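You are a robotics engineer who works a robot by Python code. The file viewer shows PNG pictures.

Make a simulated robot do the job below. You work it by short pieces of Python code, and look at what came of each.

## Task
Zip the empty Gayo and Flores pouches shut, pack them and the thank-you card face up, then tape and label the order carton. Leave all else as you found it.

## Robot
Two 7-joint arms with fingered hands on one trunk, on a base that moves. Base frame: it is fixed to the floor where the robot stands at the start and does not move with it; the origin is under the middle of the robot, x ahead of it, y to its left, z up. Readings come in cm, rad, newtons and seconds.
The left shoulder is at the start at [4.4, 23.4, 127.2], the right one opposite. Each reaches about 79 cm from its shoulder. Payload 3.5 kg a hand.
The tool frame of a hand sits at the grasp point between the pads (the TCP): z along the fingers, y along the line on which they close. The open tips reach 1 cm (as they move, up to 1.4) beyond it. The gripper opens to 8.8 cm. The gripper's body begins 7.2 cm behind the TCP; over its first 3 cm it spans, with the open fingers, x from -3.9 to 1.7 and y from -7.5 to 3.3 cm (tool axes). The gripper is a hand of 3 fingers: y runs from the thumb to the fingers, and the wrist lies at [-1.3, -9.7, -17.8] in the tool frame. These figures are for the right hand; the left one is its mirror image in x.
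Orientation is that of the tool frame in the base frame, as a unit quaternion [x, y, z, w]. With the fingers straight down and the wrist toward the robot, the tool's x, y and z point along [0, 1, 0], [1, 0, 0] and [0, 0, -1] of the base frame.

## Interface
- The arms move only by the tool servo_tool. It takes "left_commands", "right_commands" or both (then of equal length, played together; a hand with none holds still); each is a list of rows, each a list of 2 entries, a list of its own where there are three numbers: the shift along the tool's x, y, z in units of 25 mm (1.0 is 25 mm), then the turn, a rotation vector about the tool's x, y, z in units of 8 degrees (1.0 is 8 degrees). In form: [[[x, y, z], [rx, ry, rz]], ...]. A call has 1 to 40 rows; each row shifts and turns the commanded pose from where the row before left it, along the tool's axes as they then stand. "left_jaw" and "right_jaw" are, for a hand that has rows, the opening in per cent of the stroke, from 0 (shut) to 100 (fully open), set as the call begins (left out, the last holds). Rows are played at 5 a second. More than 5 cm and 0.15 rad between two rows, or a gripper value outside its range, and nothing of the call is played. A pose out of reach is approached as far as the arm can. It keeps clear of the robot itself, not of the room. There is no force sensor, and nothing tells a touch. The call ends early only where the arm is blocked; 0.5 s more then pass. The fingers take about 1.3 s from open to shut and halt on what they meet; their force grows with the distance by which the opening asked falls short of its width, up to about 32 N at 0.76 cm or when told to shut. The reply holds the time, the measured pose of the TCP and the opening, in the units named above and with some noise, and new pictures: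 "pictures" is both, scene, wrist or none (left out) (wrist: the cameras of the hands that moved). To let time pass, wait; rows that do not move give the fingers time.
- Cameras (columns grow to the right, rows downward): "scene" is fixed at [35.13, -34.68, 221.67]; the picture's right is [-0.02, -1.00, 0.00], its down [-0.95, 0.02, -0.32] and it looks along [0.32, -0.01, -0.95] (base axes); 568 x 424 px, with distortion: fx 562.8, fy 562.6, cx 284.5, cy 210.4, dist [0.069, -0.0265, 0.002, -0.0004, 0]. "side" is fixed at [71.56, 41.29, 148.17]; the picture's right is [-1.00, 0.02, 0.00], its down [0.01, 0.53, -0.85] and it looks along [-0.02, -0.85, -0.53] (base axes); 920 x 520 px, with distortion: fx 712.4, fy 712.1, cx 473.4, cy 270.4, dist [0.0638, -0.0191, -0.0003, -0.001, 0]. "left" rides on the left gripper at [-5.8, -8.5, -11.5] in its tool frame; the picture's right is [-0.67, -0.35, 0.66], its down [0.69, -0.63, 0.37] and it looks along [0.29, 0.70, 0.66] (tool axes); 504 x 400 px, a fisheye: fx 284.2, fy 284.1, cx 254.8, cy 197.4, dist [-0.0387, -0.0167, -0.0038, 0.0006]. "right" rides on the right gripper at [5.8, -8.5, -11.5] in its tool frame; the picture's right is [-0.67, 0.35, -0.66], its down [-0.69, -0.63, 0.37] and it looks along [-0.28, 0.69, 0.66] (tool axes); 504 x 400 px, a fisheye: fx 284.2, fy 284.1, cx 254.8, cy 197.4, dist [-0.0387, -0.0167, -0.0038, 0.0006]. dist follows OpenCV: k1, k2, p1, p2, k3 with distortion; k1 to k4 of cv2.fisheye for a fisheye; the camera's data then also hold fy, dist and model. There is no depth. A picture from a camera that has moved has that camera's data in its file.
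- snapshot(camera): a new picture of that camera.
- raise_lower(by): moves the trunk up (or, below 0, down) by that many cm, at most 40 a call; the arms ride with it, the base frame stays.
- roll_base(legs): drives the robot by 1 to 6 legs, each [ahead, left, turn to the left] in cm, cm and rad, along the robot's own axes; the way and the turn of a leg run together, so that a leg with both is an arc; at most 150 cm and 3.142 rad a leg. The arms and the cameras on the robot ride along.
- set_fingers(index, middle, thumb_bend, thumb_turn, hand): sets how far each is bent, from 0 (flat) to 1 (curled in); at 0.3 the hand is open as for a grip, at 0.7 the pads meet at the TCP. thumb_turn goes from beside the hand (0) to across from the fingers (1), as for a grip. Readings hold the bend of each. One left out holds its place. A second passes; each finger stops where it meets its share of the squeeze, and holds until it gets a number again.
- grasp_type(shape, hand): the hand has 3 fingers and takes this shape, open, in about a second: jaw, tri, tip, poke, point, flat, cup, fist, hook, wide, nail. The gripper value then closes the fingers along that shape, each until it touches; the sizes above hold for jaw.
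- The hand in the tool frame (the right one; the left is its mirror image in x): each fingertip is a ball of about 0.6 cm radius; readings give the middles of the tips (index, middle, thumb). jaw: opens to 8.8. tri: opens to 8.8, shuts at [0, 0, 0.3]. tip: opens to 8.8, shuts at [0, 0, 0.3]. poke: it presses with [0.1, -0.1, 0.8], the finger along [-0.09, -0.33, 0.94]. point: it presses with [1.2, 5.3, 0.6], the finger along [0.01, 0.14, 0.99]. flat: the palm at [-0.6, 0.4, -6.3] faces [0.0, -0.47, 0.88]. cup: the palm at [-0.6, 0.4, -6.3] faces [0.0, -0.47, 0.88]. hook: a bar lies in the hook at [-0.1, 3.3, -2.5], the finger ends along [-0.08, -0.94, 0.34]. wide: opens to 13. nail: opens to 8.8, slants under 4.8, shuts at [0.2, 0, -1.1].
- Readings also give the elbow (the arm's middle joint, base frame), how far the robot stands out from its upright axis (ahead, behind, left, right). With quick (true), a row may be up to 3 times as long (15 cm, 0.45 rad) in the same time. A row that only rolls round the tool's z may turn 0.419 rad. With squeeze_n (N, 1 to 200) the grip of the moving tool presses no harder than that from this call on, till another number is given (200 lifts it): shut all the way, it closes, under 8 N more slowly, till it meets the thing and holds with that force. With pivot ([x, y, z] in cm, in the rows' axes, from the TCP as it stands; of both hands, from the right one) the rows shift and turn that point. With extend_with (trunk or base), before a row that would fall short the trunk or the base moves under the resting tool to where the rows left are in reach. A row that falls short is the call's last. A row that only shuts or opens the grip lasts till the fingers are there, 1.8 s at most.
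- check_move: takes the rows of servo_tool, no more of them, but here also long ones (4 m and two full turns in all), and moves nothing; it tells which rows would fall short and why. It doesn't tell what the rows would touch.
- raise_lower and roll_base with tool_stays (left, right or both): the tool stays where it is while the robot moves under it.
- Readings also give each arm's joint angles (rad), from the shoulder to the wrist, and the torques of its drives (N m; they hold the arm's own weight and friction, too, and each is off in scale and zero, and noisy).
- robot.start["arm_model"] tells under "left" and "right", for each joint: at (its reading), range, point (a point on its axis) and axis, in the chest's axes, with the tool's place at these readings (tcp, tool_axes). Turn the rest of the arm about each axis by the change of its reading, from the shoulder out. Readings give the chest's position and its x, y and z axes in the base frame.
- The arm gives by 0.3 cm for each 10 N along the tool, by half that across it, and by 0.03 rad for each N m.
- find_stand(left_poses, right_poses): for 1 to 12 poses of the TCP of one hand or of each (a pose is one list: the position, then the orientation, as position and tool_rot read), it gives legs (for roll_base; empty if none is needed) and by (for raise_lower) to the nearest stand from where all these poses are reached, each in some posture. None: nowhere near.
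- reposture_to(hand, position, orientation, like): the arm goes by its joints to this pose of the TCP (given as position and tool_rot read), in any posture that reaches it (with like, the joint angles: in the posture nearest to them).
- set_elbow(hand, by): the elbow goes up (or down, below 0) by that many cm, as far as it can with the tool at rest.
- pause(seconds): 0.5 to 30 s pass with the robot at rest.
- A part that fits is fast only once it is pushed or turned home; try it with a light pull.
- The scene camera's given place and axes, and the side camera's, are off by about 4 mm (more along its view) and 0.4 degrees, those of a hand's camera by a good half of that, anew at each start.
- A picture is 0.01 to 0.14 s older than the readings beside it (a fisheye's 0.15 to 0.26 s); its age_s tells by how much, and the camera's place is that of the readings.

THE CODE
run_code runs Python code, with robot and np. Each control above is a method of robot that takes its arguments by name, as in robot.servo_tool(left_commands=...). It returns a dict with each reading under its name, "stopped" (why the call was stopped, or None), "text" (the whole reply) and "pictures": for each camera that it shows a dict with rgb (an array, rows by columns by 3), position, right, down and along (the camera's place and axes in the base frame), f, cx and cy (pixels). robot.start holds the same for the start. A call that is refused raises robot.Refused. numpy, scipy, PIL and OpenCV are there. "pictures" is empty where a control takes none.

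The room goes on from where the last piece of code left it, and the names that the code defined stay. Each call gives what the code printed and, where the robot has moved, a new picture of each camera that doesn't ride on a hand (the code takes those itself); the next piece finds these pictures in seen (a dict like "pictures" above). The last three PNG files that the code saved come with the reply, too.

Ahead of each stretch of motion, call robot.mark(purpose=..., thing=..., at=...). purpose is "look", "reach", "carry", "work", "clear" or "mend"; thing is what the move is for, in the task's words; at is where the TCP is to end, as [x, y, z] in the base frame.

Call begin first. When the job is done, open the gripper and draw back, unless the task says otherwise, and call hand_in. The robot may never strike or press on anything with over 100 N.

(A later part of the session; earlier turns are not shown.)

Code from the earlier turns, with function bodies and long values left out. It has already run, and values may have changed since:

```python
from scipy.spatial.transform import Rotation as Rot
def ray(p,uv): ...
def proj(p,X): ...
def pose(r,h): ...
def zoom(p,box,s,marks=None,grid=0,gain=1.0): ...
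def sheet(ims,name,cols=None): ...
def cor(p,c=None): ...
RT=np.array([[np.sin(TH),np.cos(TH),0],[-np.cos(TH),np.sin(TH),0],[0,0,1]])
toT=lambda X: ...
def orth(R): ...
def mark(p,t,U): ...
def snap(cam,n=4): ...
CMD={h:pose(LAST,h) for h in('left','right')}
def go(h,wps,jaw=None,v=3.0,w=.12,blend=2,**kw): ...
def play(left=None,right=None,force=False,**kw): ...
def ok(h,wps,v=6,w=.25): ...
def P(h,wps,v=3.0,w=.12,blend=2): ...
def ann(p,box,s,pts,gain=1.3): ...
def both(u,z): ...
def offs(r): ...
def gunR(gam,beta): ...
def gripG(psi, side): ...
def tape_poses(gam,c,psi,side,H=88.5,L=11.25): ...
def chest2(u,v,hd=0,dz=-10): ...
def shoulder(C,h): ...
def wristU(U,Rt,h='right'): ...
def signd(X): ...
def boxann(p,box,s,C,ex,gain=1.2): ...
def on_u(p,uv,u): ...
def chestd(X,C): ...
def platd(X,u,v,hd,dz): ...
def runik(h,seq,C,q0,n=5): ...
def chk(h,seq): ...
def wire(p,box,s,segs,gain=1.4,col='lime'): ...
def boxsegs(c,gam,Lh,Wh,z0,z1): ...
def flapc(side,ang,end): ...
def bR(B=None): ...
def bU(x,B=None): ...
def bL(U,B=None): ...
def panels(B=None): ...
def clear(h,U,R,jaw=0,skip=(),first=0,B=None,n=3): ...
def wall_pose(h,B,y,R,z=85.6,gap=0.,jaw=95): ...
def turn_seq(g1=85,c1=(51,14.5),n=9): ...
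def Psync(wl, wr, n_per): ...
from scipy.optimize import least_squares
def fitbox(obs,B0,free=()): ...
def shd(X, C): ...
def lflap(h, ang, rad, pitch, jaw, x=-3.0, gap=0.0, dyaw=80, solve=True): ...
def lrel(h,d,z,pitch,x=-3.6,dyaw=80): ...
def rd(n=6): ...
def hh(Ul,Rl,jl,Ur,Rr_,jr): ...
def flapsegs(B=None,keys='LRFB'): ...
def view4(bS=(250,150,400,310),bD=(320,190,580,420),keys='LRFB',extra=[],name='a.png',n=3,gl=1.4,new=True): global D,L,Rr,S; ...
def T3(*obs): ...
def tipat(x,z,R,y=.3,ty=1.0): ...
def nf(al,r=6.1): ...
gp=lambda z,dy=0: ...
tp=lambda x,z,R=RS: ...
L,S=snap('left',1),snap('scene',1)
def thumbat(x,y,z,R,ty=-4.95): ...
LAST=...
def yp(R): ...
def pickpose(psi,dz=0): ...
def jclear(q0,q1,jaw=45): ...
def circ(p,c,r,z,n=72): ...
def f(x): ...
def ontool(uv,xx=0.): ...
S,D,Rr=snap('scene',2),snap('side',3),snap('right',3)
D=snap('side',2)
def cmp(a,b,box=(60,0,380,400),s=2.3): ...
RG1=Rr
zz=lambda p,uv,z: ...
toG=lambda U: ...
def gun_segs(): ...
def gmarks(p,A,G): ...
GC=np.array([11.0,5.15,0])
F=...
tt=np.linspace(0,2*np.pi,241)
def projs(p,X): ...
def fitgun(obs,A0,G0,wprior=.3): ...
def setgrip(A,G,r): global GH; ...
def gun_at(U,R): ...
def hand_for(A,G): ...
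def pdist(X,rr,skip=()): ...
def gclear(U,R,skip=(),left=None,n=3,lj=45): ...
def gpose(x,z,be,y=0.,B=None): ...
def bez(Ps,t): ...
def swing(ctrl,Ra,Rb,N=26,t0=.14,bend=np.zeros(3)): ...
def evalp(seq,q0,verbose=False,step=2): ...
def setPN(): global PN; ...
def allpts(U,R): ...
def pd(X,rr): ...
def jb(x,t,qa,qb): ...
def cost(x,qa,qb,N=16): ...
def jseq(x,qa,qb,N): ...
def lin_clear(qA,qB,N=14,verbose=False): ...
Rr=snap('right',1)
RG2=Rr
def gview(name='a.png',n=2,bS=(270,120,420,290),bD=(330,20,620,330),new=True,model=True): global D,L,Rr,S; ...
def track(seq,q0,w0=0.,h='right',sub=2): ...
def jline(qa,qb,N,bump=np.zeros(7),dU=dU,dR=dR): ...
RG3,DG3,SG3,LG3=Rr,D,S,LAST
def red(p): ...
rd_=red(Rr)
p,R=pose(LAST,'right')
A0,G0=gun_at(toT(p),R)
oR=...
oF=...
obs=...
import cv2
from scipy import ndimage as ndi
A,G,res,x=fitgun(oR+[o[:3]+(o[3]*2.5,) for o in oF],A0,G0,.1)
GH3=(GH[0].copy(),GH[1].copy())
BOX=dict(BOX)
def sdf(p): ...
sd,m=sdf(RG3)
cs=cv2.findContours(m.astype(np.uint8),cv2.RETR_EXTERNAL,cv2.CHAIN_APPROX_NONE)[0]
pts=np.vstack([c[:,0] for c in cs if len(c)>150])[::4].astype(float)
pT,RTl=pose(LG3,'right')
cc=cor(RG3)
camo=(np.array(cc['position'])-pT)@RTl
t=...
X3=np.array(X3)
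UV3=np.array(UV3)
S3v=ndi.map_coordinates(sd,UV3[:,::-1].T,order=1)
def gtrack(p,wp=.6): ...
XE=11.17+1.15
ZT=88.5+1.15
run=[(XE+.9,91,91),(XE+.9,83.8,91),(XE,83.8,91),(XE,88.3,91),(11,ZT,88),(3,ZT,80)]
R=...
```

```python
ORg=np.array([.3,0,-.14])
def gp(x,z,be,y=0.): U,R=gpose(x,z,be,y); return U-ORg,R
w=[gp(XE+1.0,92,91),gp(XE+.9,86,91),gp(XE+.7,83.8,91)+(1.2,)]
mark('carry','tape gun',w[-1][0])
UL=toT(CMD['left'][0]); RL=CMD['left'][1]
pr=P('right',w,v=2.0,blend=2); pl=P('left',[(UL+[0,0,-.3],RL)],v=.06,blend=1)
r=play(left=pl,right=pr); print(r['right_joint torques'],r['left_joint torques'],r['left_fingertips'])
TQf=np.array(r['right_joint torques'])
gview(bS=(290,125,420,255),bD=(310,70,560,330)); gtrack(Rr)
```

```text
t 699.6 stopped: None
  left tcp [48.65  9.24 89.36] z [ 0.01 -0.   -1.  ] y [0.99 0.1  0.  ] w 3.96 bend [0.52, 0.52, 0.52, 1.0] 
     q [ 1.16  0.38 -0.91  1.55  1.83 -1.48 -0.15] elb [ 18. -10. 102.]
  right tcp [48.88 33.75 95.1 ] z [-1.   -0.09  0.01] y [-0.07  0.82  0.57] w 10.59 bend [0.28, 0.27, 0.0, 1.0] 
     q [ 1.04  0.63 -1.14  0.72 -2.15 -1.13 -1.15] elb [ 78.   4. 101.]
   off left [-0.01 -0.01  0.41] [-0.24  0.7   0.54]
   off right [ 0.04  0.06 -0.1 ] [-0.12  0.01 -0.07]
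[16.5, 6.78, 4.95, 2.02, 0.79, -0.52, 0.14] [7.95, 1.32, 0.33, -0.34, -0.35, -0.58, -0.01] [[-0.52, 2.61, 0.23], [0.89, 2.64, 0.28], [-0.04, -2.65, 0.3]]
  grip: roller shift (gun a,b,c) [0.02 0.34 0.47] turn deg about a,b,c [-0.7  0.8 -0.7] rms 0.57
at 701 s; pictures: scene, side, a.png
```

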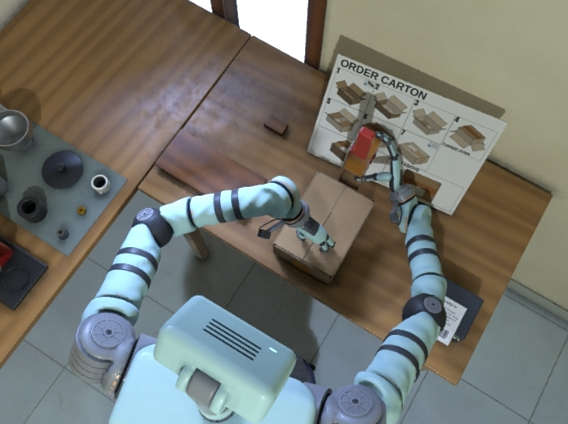

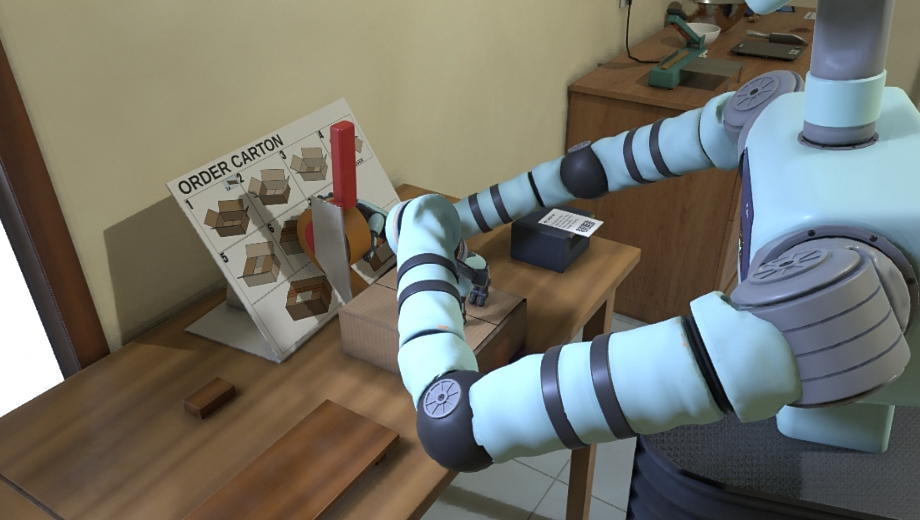

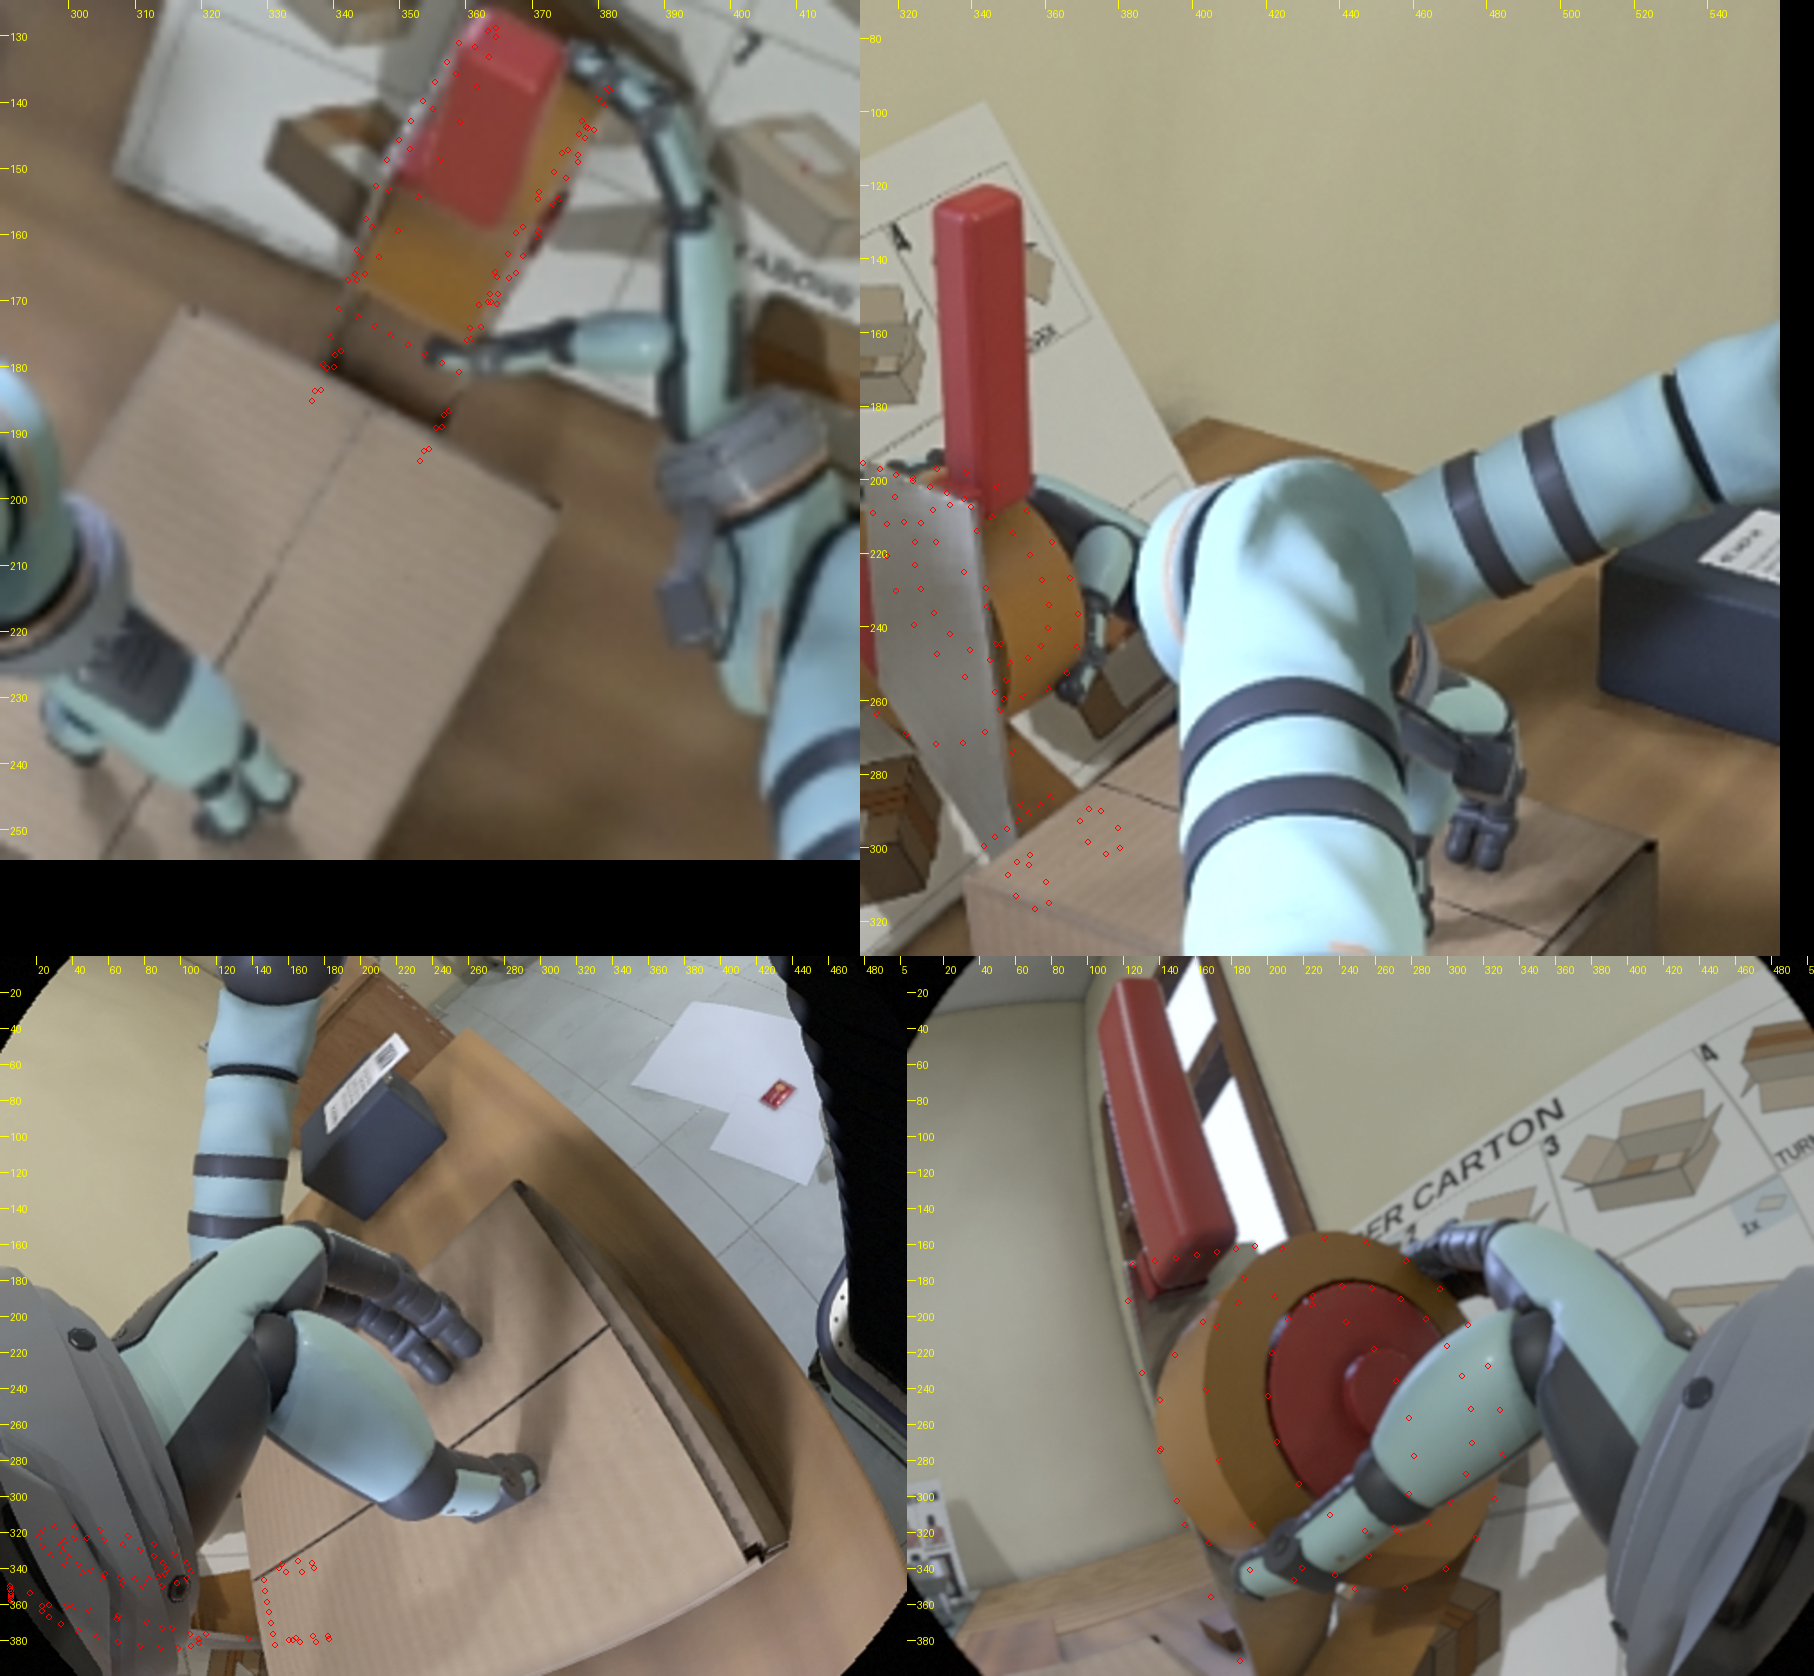

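```python
ORg=np.array([.1,.05,-.11]); p0_,R0_=pose(r,'right'); ROFF=np.degrees(Rot.from_matrix(R0_@CMD['right'][1].T).as_rotvec())@RT
def gstate(r):
    p,R=pose(r,'right'); A,G=gun_at(toT(p),R); Ac,Gc=gun_at(toT(CMD['right'][0])+ORg,CMD['right'][1])
    print('  roller (rigid grip) local',bL(A).round(2),'commanded',bL(Ac).round(2),'torque Nm (u,v,z)',(np.radians(np.degrees(Rot.from_matrix(R@CMD['right'][1].T).as_rotvec())@RT-ROFF)/.03).round(2),'tq',r['right_joint torques'])
t=gp(XE-.8,83.8,91)
mark('work','tape, far wall of the carton',t[0])
r=go('right',[t],v=.45,blend=1); gstate(r)
gview(bS=(290,125,420,255),bD=(300,110,520,340),n=1); gtrack(Rr)
```

```text
t 702.3 stopped: None
  right tcp [49.24 32.2  95.31] z [-1.   -0.09  0.01] y [-0.06  0.81  0.59] w 10.58 bend [0.27, 0.26, 0.0, 1.0] 
     q [ 1.    0.69 -1.12  0.87 -2.14 -1.08 -1.25] elb [ 80.   4. 101.]
   off right [0.18 0.07 0.14] [ 0.91  0.02 -0.19]
  roller (rigid grip) local [11.72 -0.06 83.97] commanded [11.52 -0.   83.8 ] torque Nm (u,v,z) [ 0.6   0.01 -0.07] tq [14.8, 4.67, 4.32, 2.93, 0.34, -0.87, 0.74]
  grip: roller shift (gun a,b,c) [-0.6   1.06 -0.19] turn deg about a,b,c [-1.9 -2.  -3.9] rms 0.49
at 703 s; pictures: scene, side, a.png
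```

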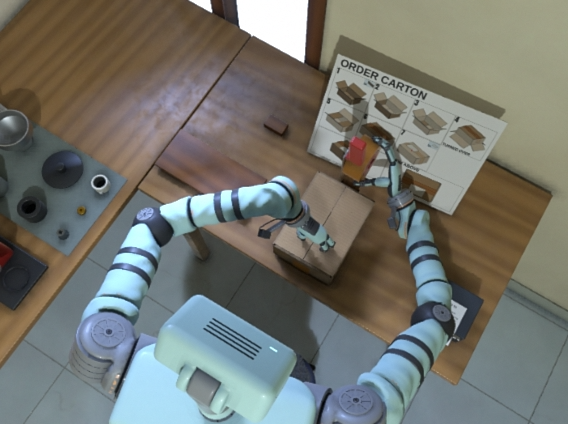

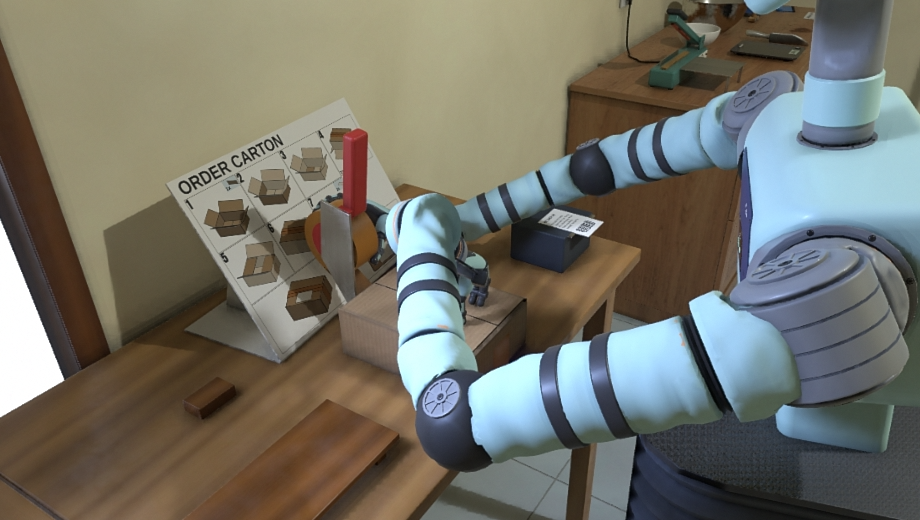

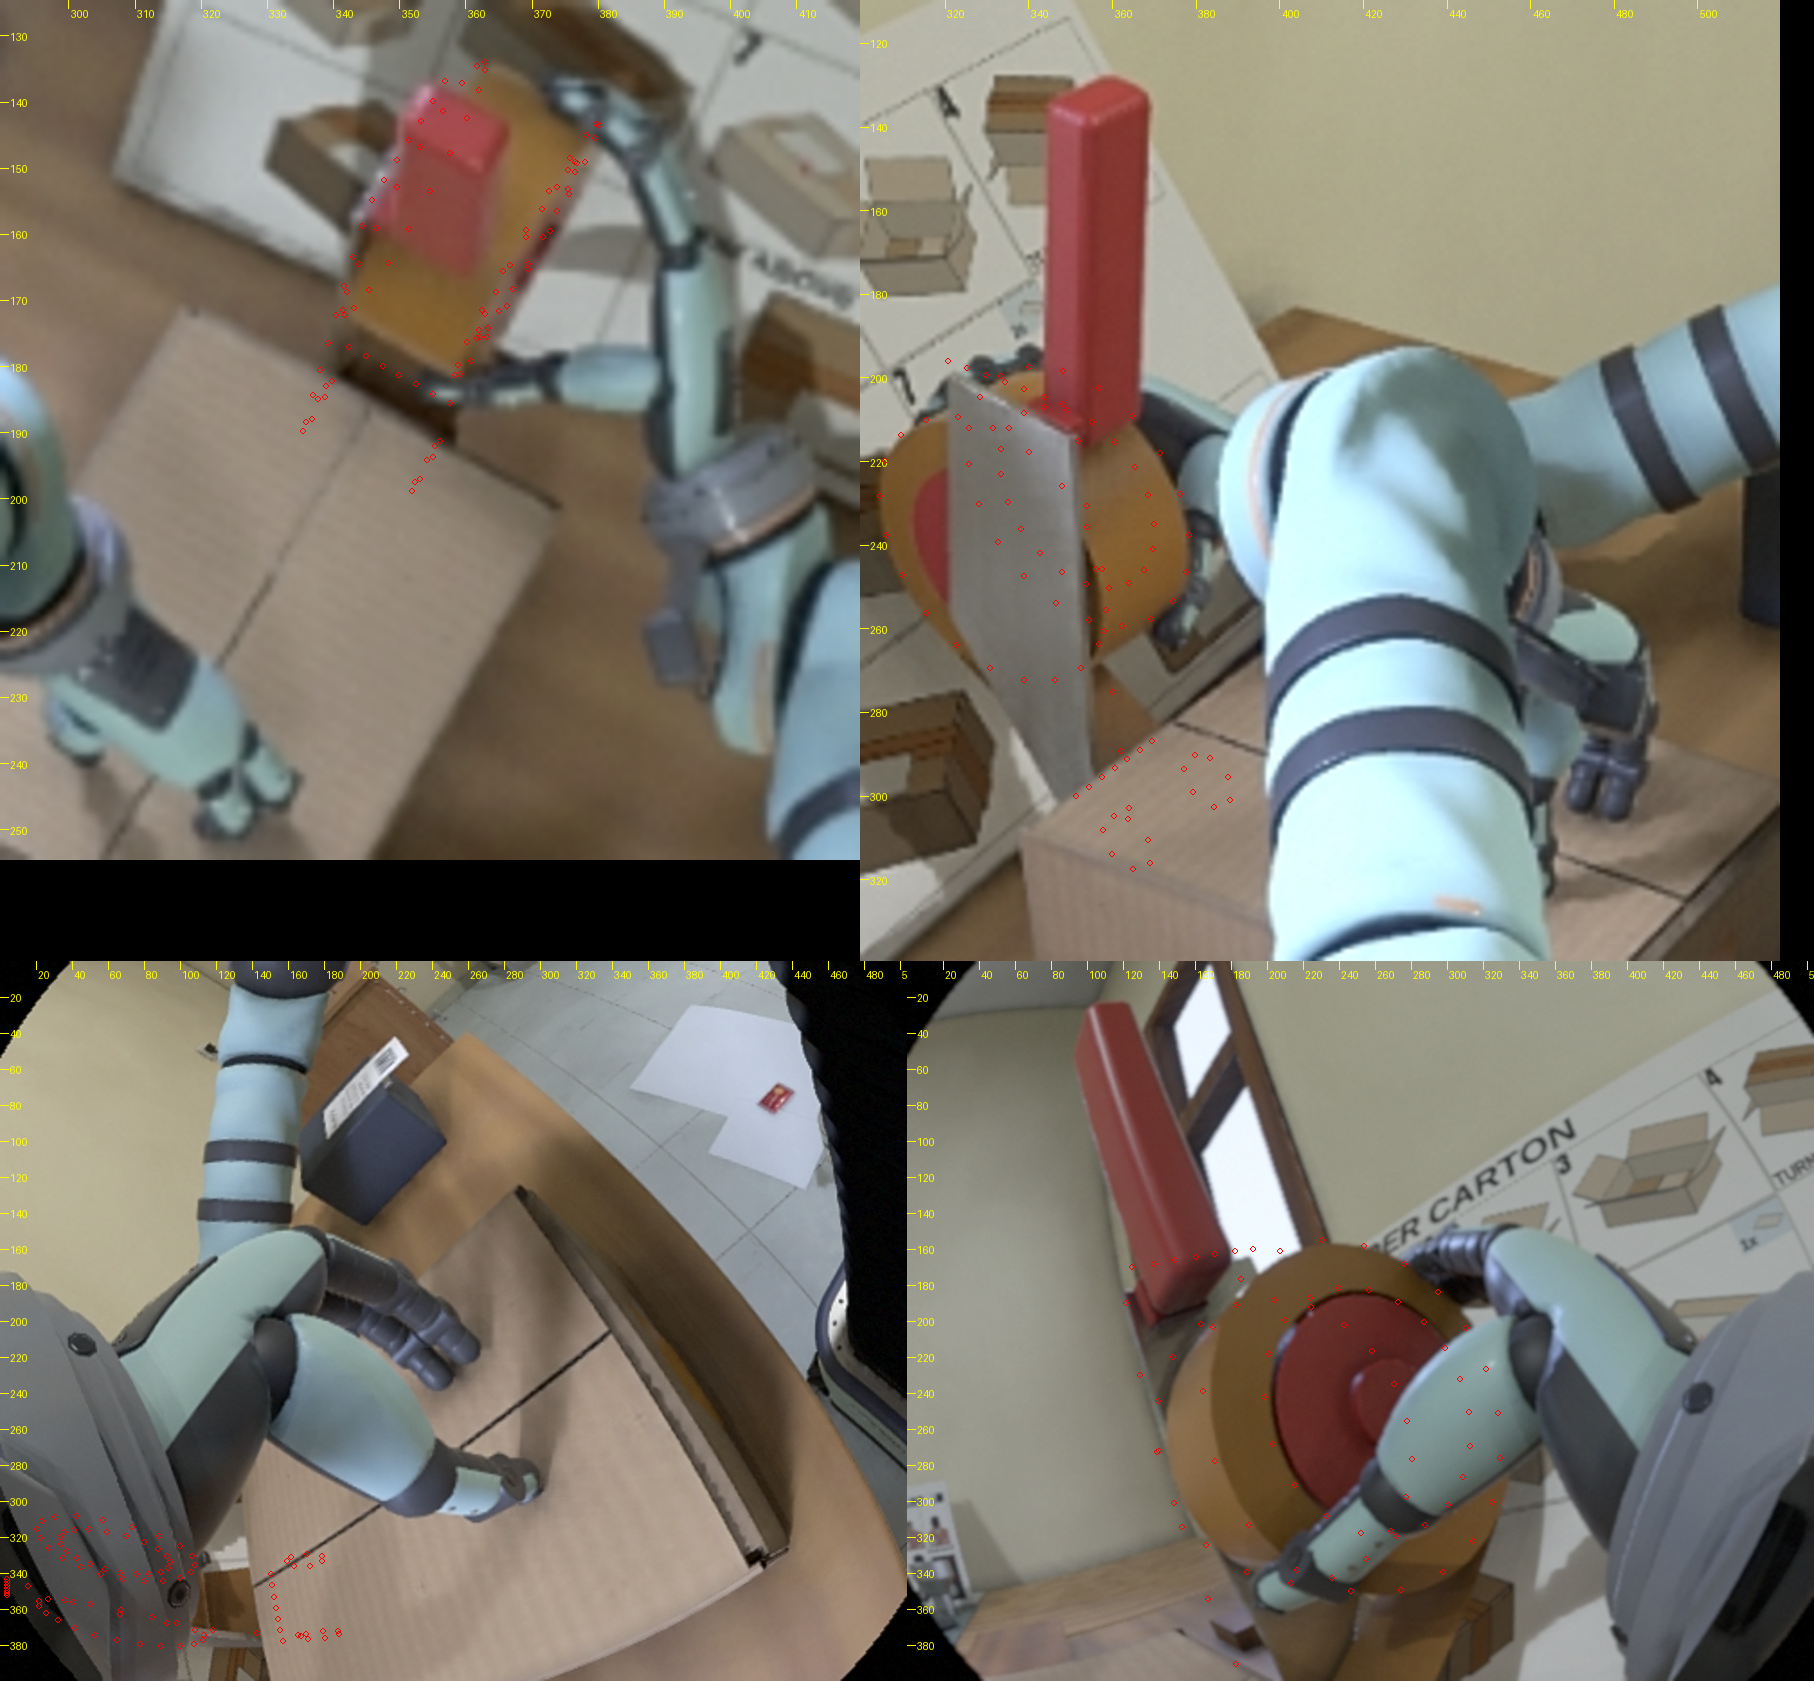

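```python
w=[gp(XE-1.25,84.1,95)+(.3,),gp(XE-1.25,88.0,95),gp(XE-1.5,89.1,94)+(.6,),gp(9.3,89.15,91)+(.6,),gp(6.5,89.15,88)]
mark('work','tape, over the far edge',w[-1][0])
r=go('right',w,v=.8,w=.05,blend=1); gstate(r); print(r['right_fingertips'])
gview(bS=(280,135,410,265),bD=(300,100,520,340),n=2); gtrack(Rr)
```

```text
t 707.0 stopped: None
  right tcp [ 49.13  26.36 100.9 ] z [-1.   -0.09  0.01] y [-0.06  0.79  0.62] w 4.04 bend [0.52, 0.64, 0.44, 0.99] 
     q [ 0.87  0.9  -0.98  1.4  -2.1  -0.79 -1.58] elb [ 87.   2. 102.]
   off right [ 0.02 -0.16  0.13] [-0.22  0.26  0.  ]
  roller (rigid grip) local [ 6.25  0.13 89.41] commanded [ 6.5   0.   89.15] torque Nm (u,v,z) [-0.06  0.15  0.04] tq [11.8, 6.71, 5.73, 1.98, 0.2, -0.34, 0.02]
[[0.48, 2.45, 0.44], [-0.89, 1.23, 0.38], [-0.03, -3.53, 0.27]]
  grip: roller shift (gun a,b,c) [-8.07 -8.01 -2.61] turn deg about a,b,c [-36.4 -85.2 -57.9] rms 3.9
at 708 s; pictures: scene, side, a.png
```

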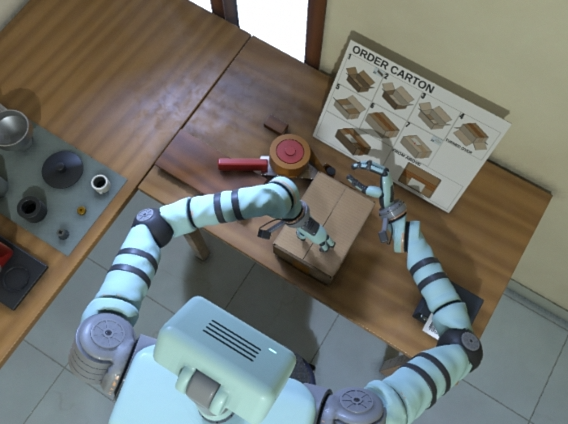

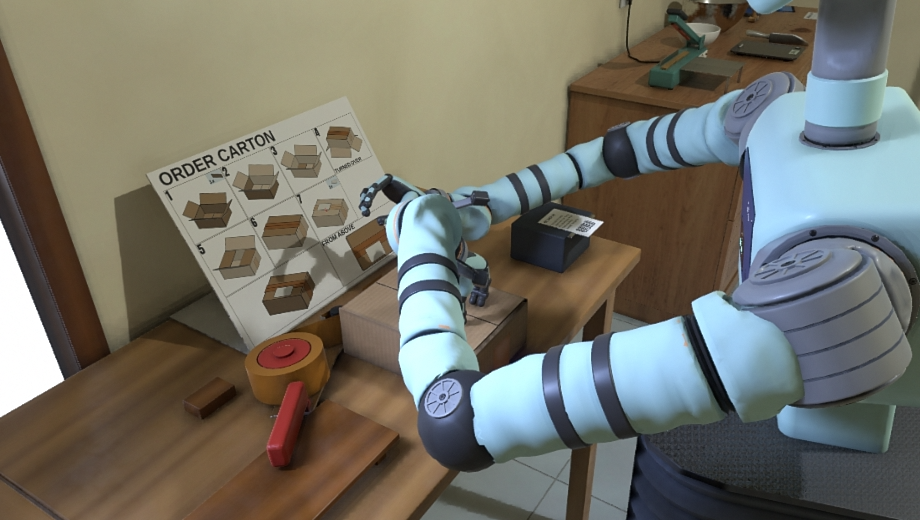

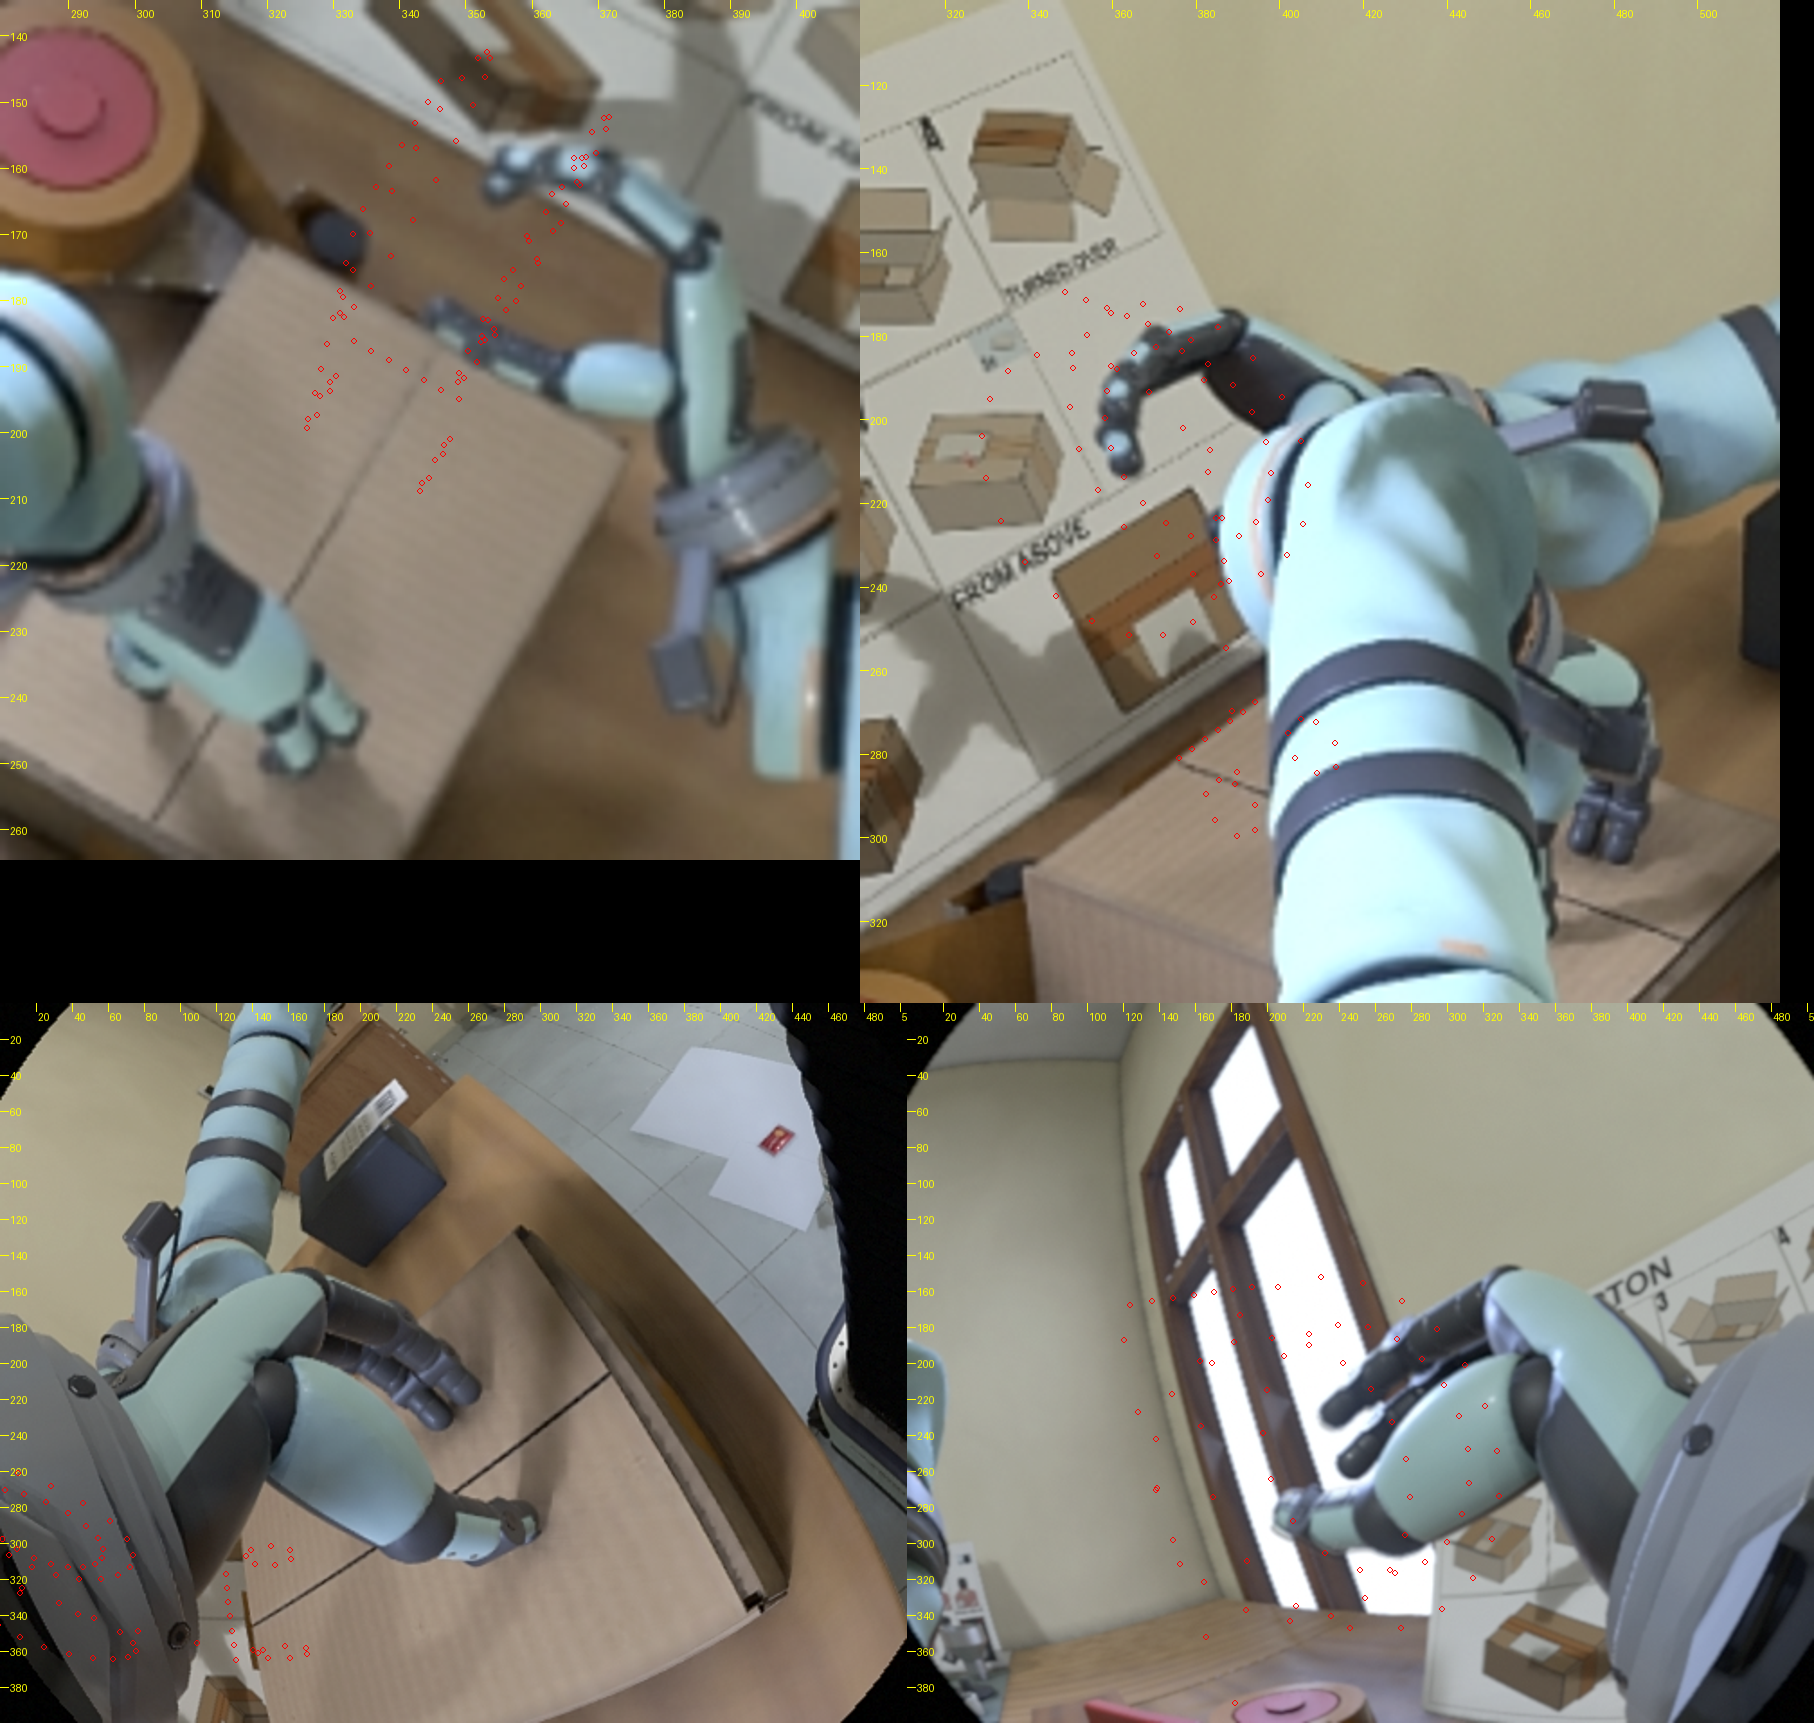

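```python
SF,DF,LF,RF=snap('scene',4),snap('side',4),snap('left',3),snap('right',3)
sheet([zoom(SF,(205,105,365,215),7,grid=10,gain=1.3),zoom(LF,(100,300,200,400),7,grid=10,gain=1.5)],'b.png',2)
sheet([zoom(DF,(170,270,410,480),5,grid=10,gain=1.4),zoom(RF,(80,330,330,400),2.6,grid=10,gain=1.3)],'c.png',2)
sheet([cmp(SG3,SF,(150,20,568,300),2.3),cmp(DG3,DF,(100,80,460,520),2.2)],'d.png',2)
```

```text
at 708 s; pictures: b.png, c.png, d.png
```

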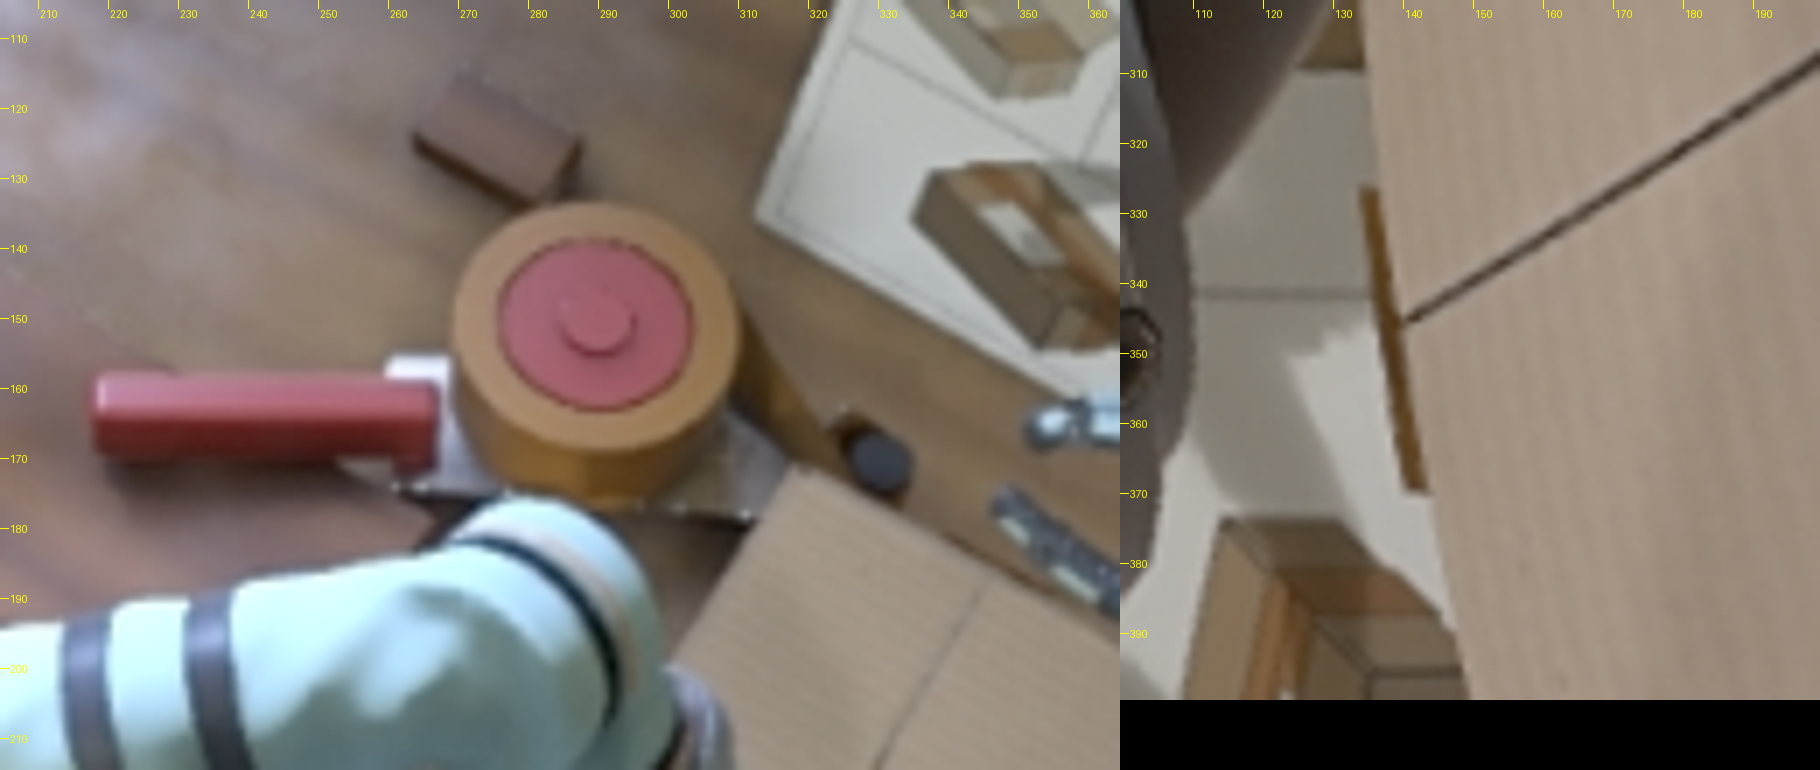

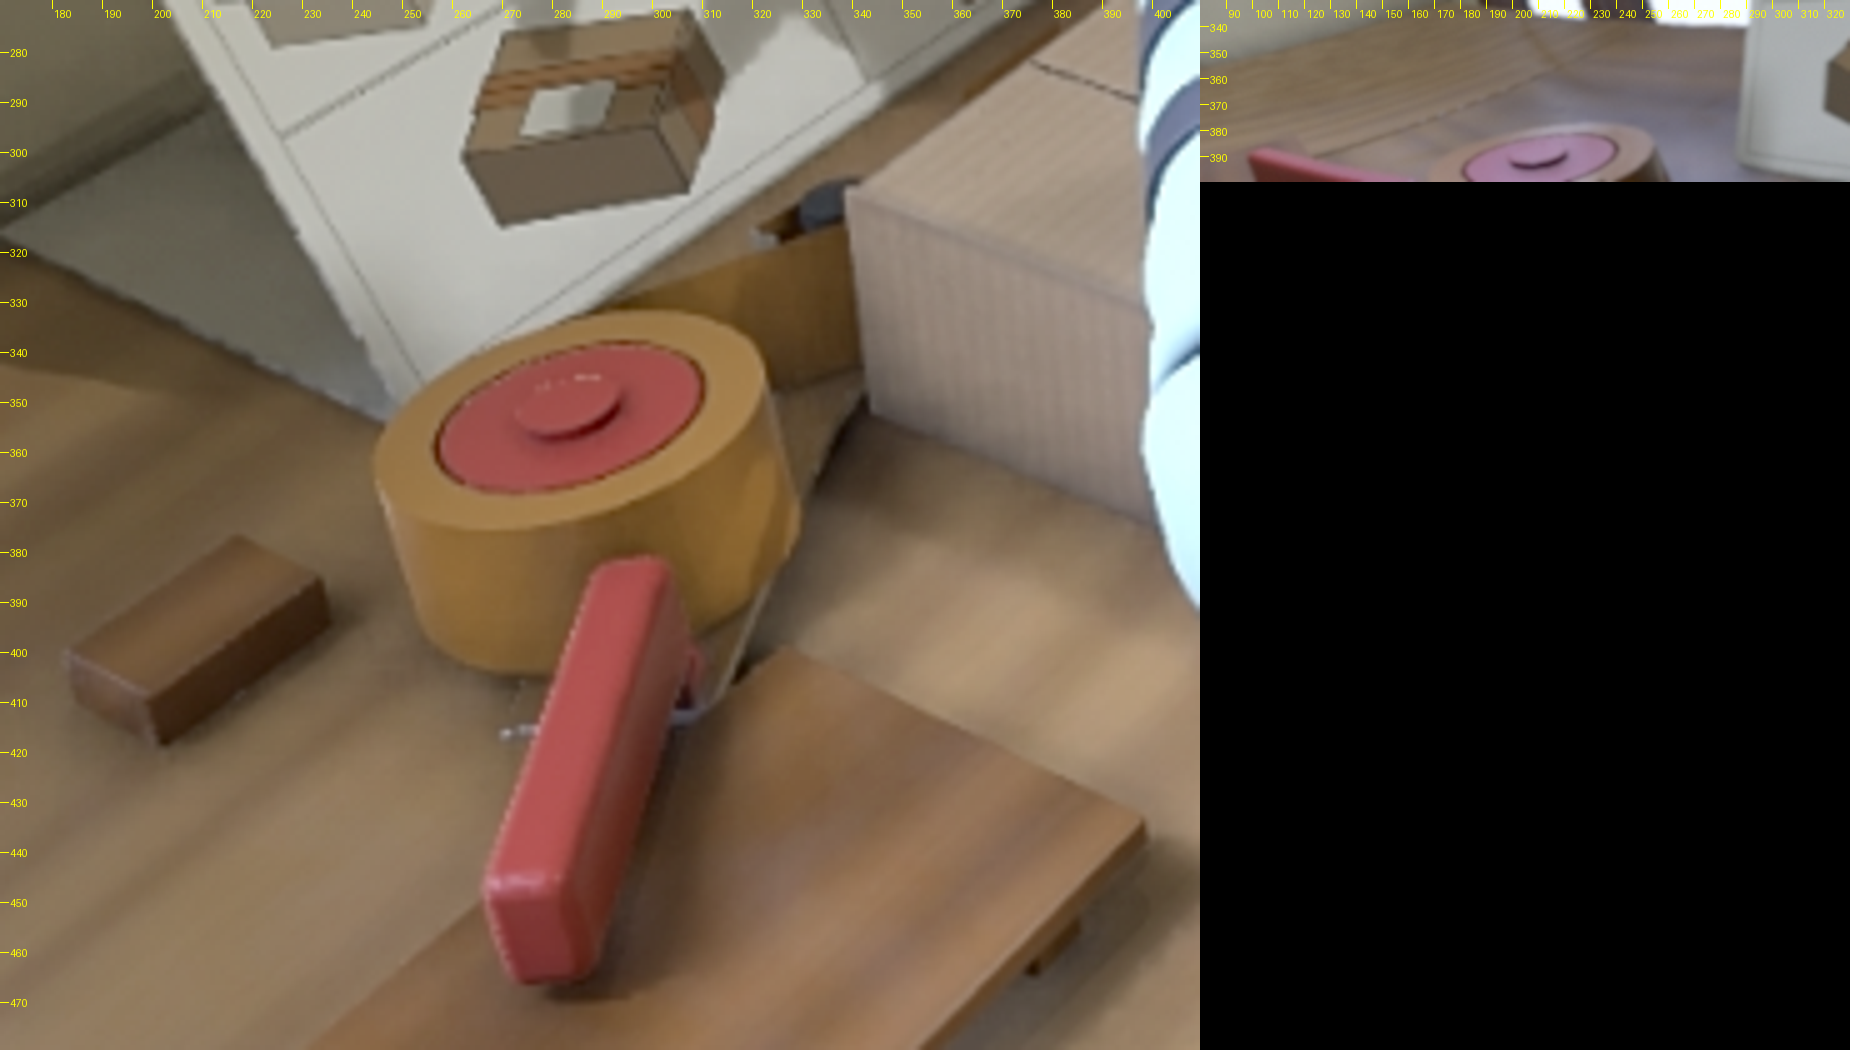

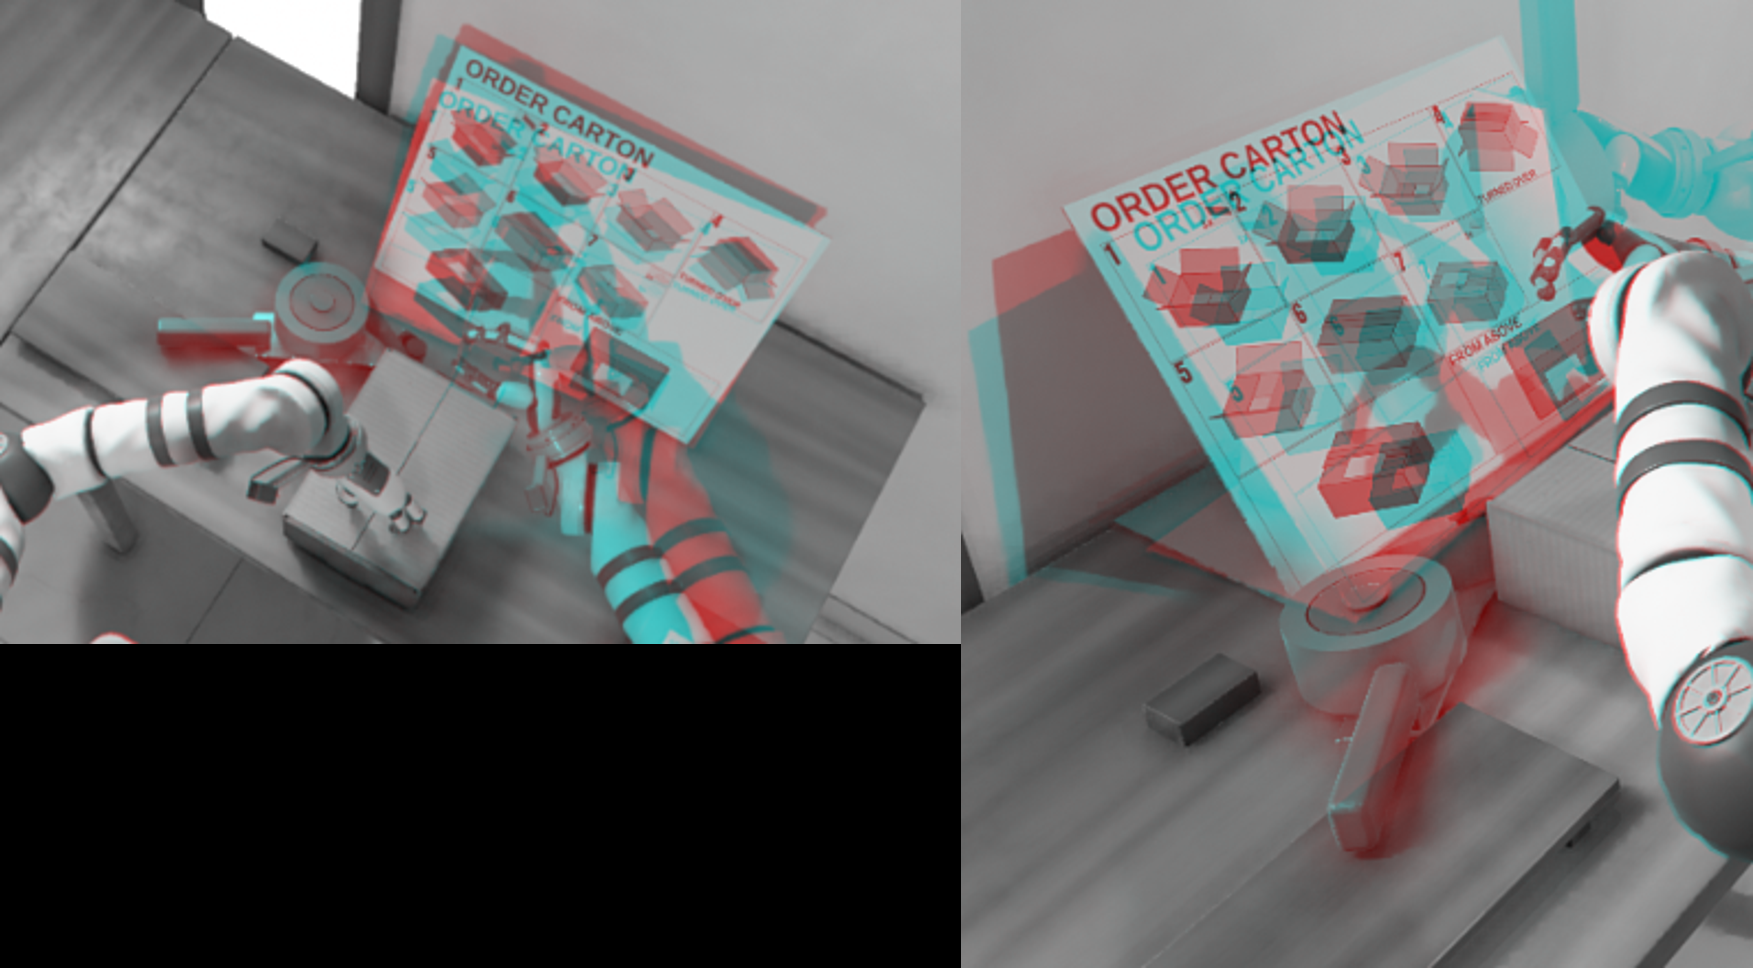

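```python
F['rim']=np.c_[GC[0]+5.3*np.cos(tt),GC[1]+5.3*np.sin(tt),np.full(241,-2.35)]
F['hend']=np.array([28.7,.55,-1.7])
oF=[(SF,u,'hub') for u in((275.5,150.5),(303.5,151),(289.5,138.5),(289.5,163.3))]+[(SF,u,'rim') for u in((269.3,150),(310.3,151),(289.5,133.3),(289.5,168.8))]+[(SF,(330.3,170),'rt'),(SF,(260,155.5),'pc2'),(SF,(261,174.3),'pc1'),(SF,(218,161.5),'hend',.5)]
oF+=[(DF,u,'hub',.6) for u in((256.5,358),(310.5,347),(291,337.7),(275,368))]+[(DF,u,'rim',.6) for u in((244.5,362),(323,347),(295,331.5),(270,375.3))]+[(DF,(270,416),'pc2',.6),(DF,(310,412),'pc1',.6),(DF,(336.5,310.3),'rt',.6),(DF,(274,446),'hend',.3)]
G0=np.stack([[-.88,-.47,0],[-.47,.88,0],[0,0,-1]],1); G0=orth(G0)
A,G,res,x=fitgun(oF,np.array([44,28.5,83.]),G0,.02); AF,GF=A,G; print(A.round(2),G.round(3),res,'roll centre',(A+G@GC).round(2),'tilt',np.degrees(np.arccos(-G[2,2])).round(1))
print('low points',[(A+G@np.array(x_)).round(1) for x_ in([0,0,2.85],[18.2,.3,2.85],[18.5,5.9,2.85],[11,10.4,2.4],[28.7,.5,1.7])])
print('sign bottom corners before',zz(SG3,(306.7,151.5),80.),zz(SG3,(452,213.5),80.),'now',zz(SF,(312.3,135.5),80.),zz(SF,(448,212),80.))
sheet([zoom(SF,(205,105,365,215),6,marks=gmarks(SF,A,G),grid=10,gain=1.3),zoom(DF,(220,290,380,480),5,marks=gmarks(DF,A,G),grid=10,gain=1.4)],'a.png',2)
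sheet([zoom(SG3,(290,30,520,230),4,grid=10),zoom(SF,(290,30,520,230),4,grid=10)],'b.png',2)
print(LAST['robot x, y, heading'],LAST['stands out'],LAST['trunk travel left (down, up)'])
```

```text
[42.42 28.97 83.23] [[-0.88 -0.48 -0.  ]
 [-0.48  0.87 -0.11]
 [ 0.05 -0.09 -0.99]] [ 0.2 -0.2 -0.1 -0.2  0.  -1.  -0.1 -0.3  0.2  0.8  0.7 -0.1 -0.2 -0.9  1.3  0.4  0.1 -0.1 -0.1  0.4  0.  -0.7 -0.2  0.3 -0.3 -0.1  0.1  0.3  0.7 -0.8  1.1 -0.9] roll centre [30.3  28.23 83.35] tilt 6.1
low points [array([42.4, 28.7, 80.4]), array([26.3, 20.3, 81.4]), array([23.3, 25. , 80.9]), array([27.8, 32.6, 80.5]), array([17. , 15.6, 83.1])]
sign bottom corners before [33.2  33.03 80.  ] [75.   37.77 80.  ] now [32.03 38.01 80.  ] [73.92 37.59 80.  ]
[30.61, -22.6, -0.296] [64.3, 26.3, 33.6, 50.0] [-23.0, 22.4]
at 708 s; pictures: a.png, b.png
```

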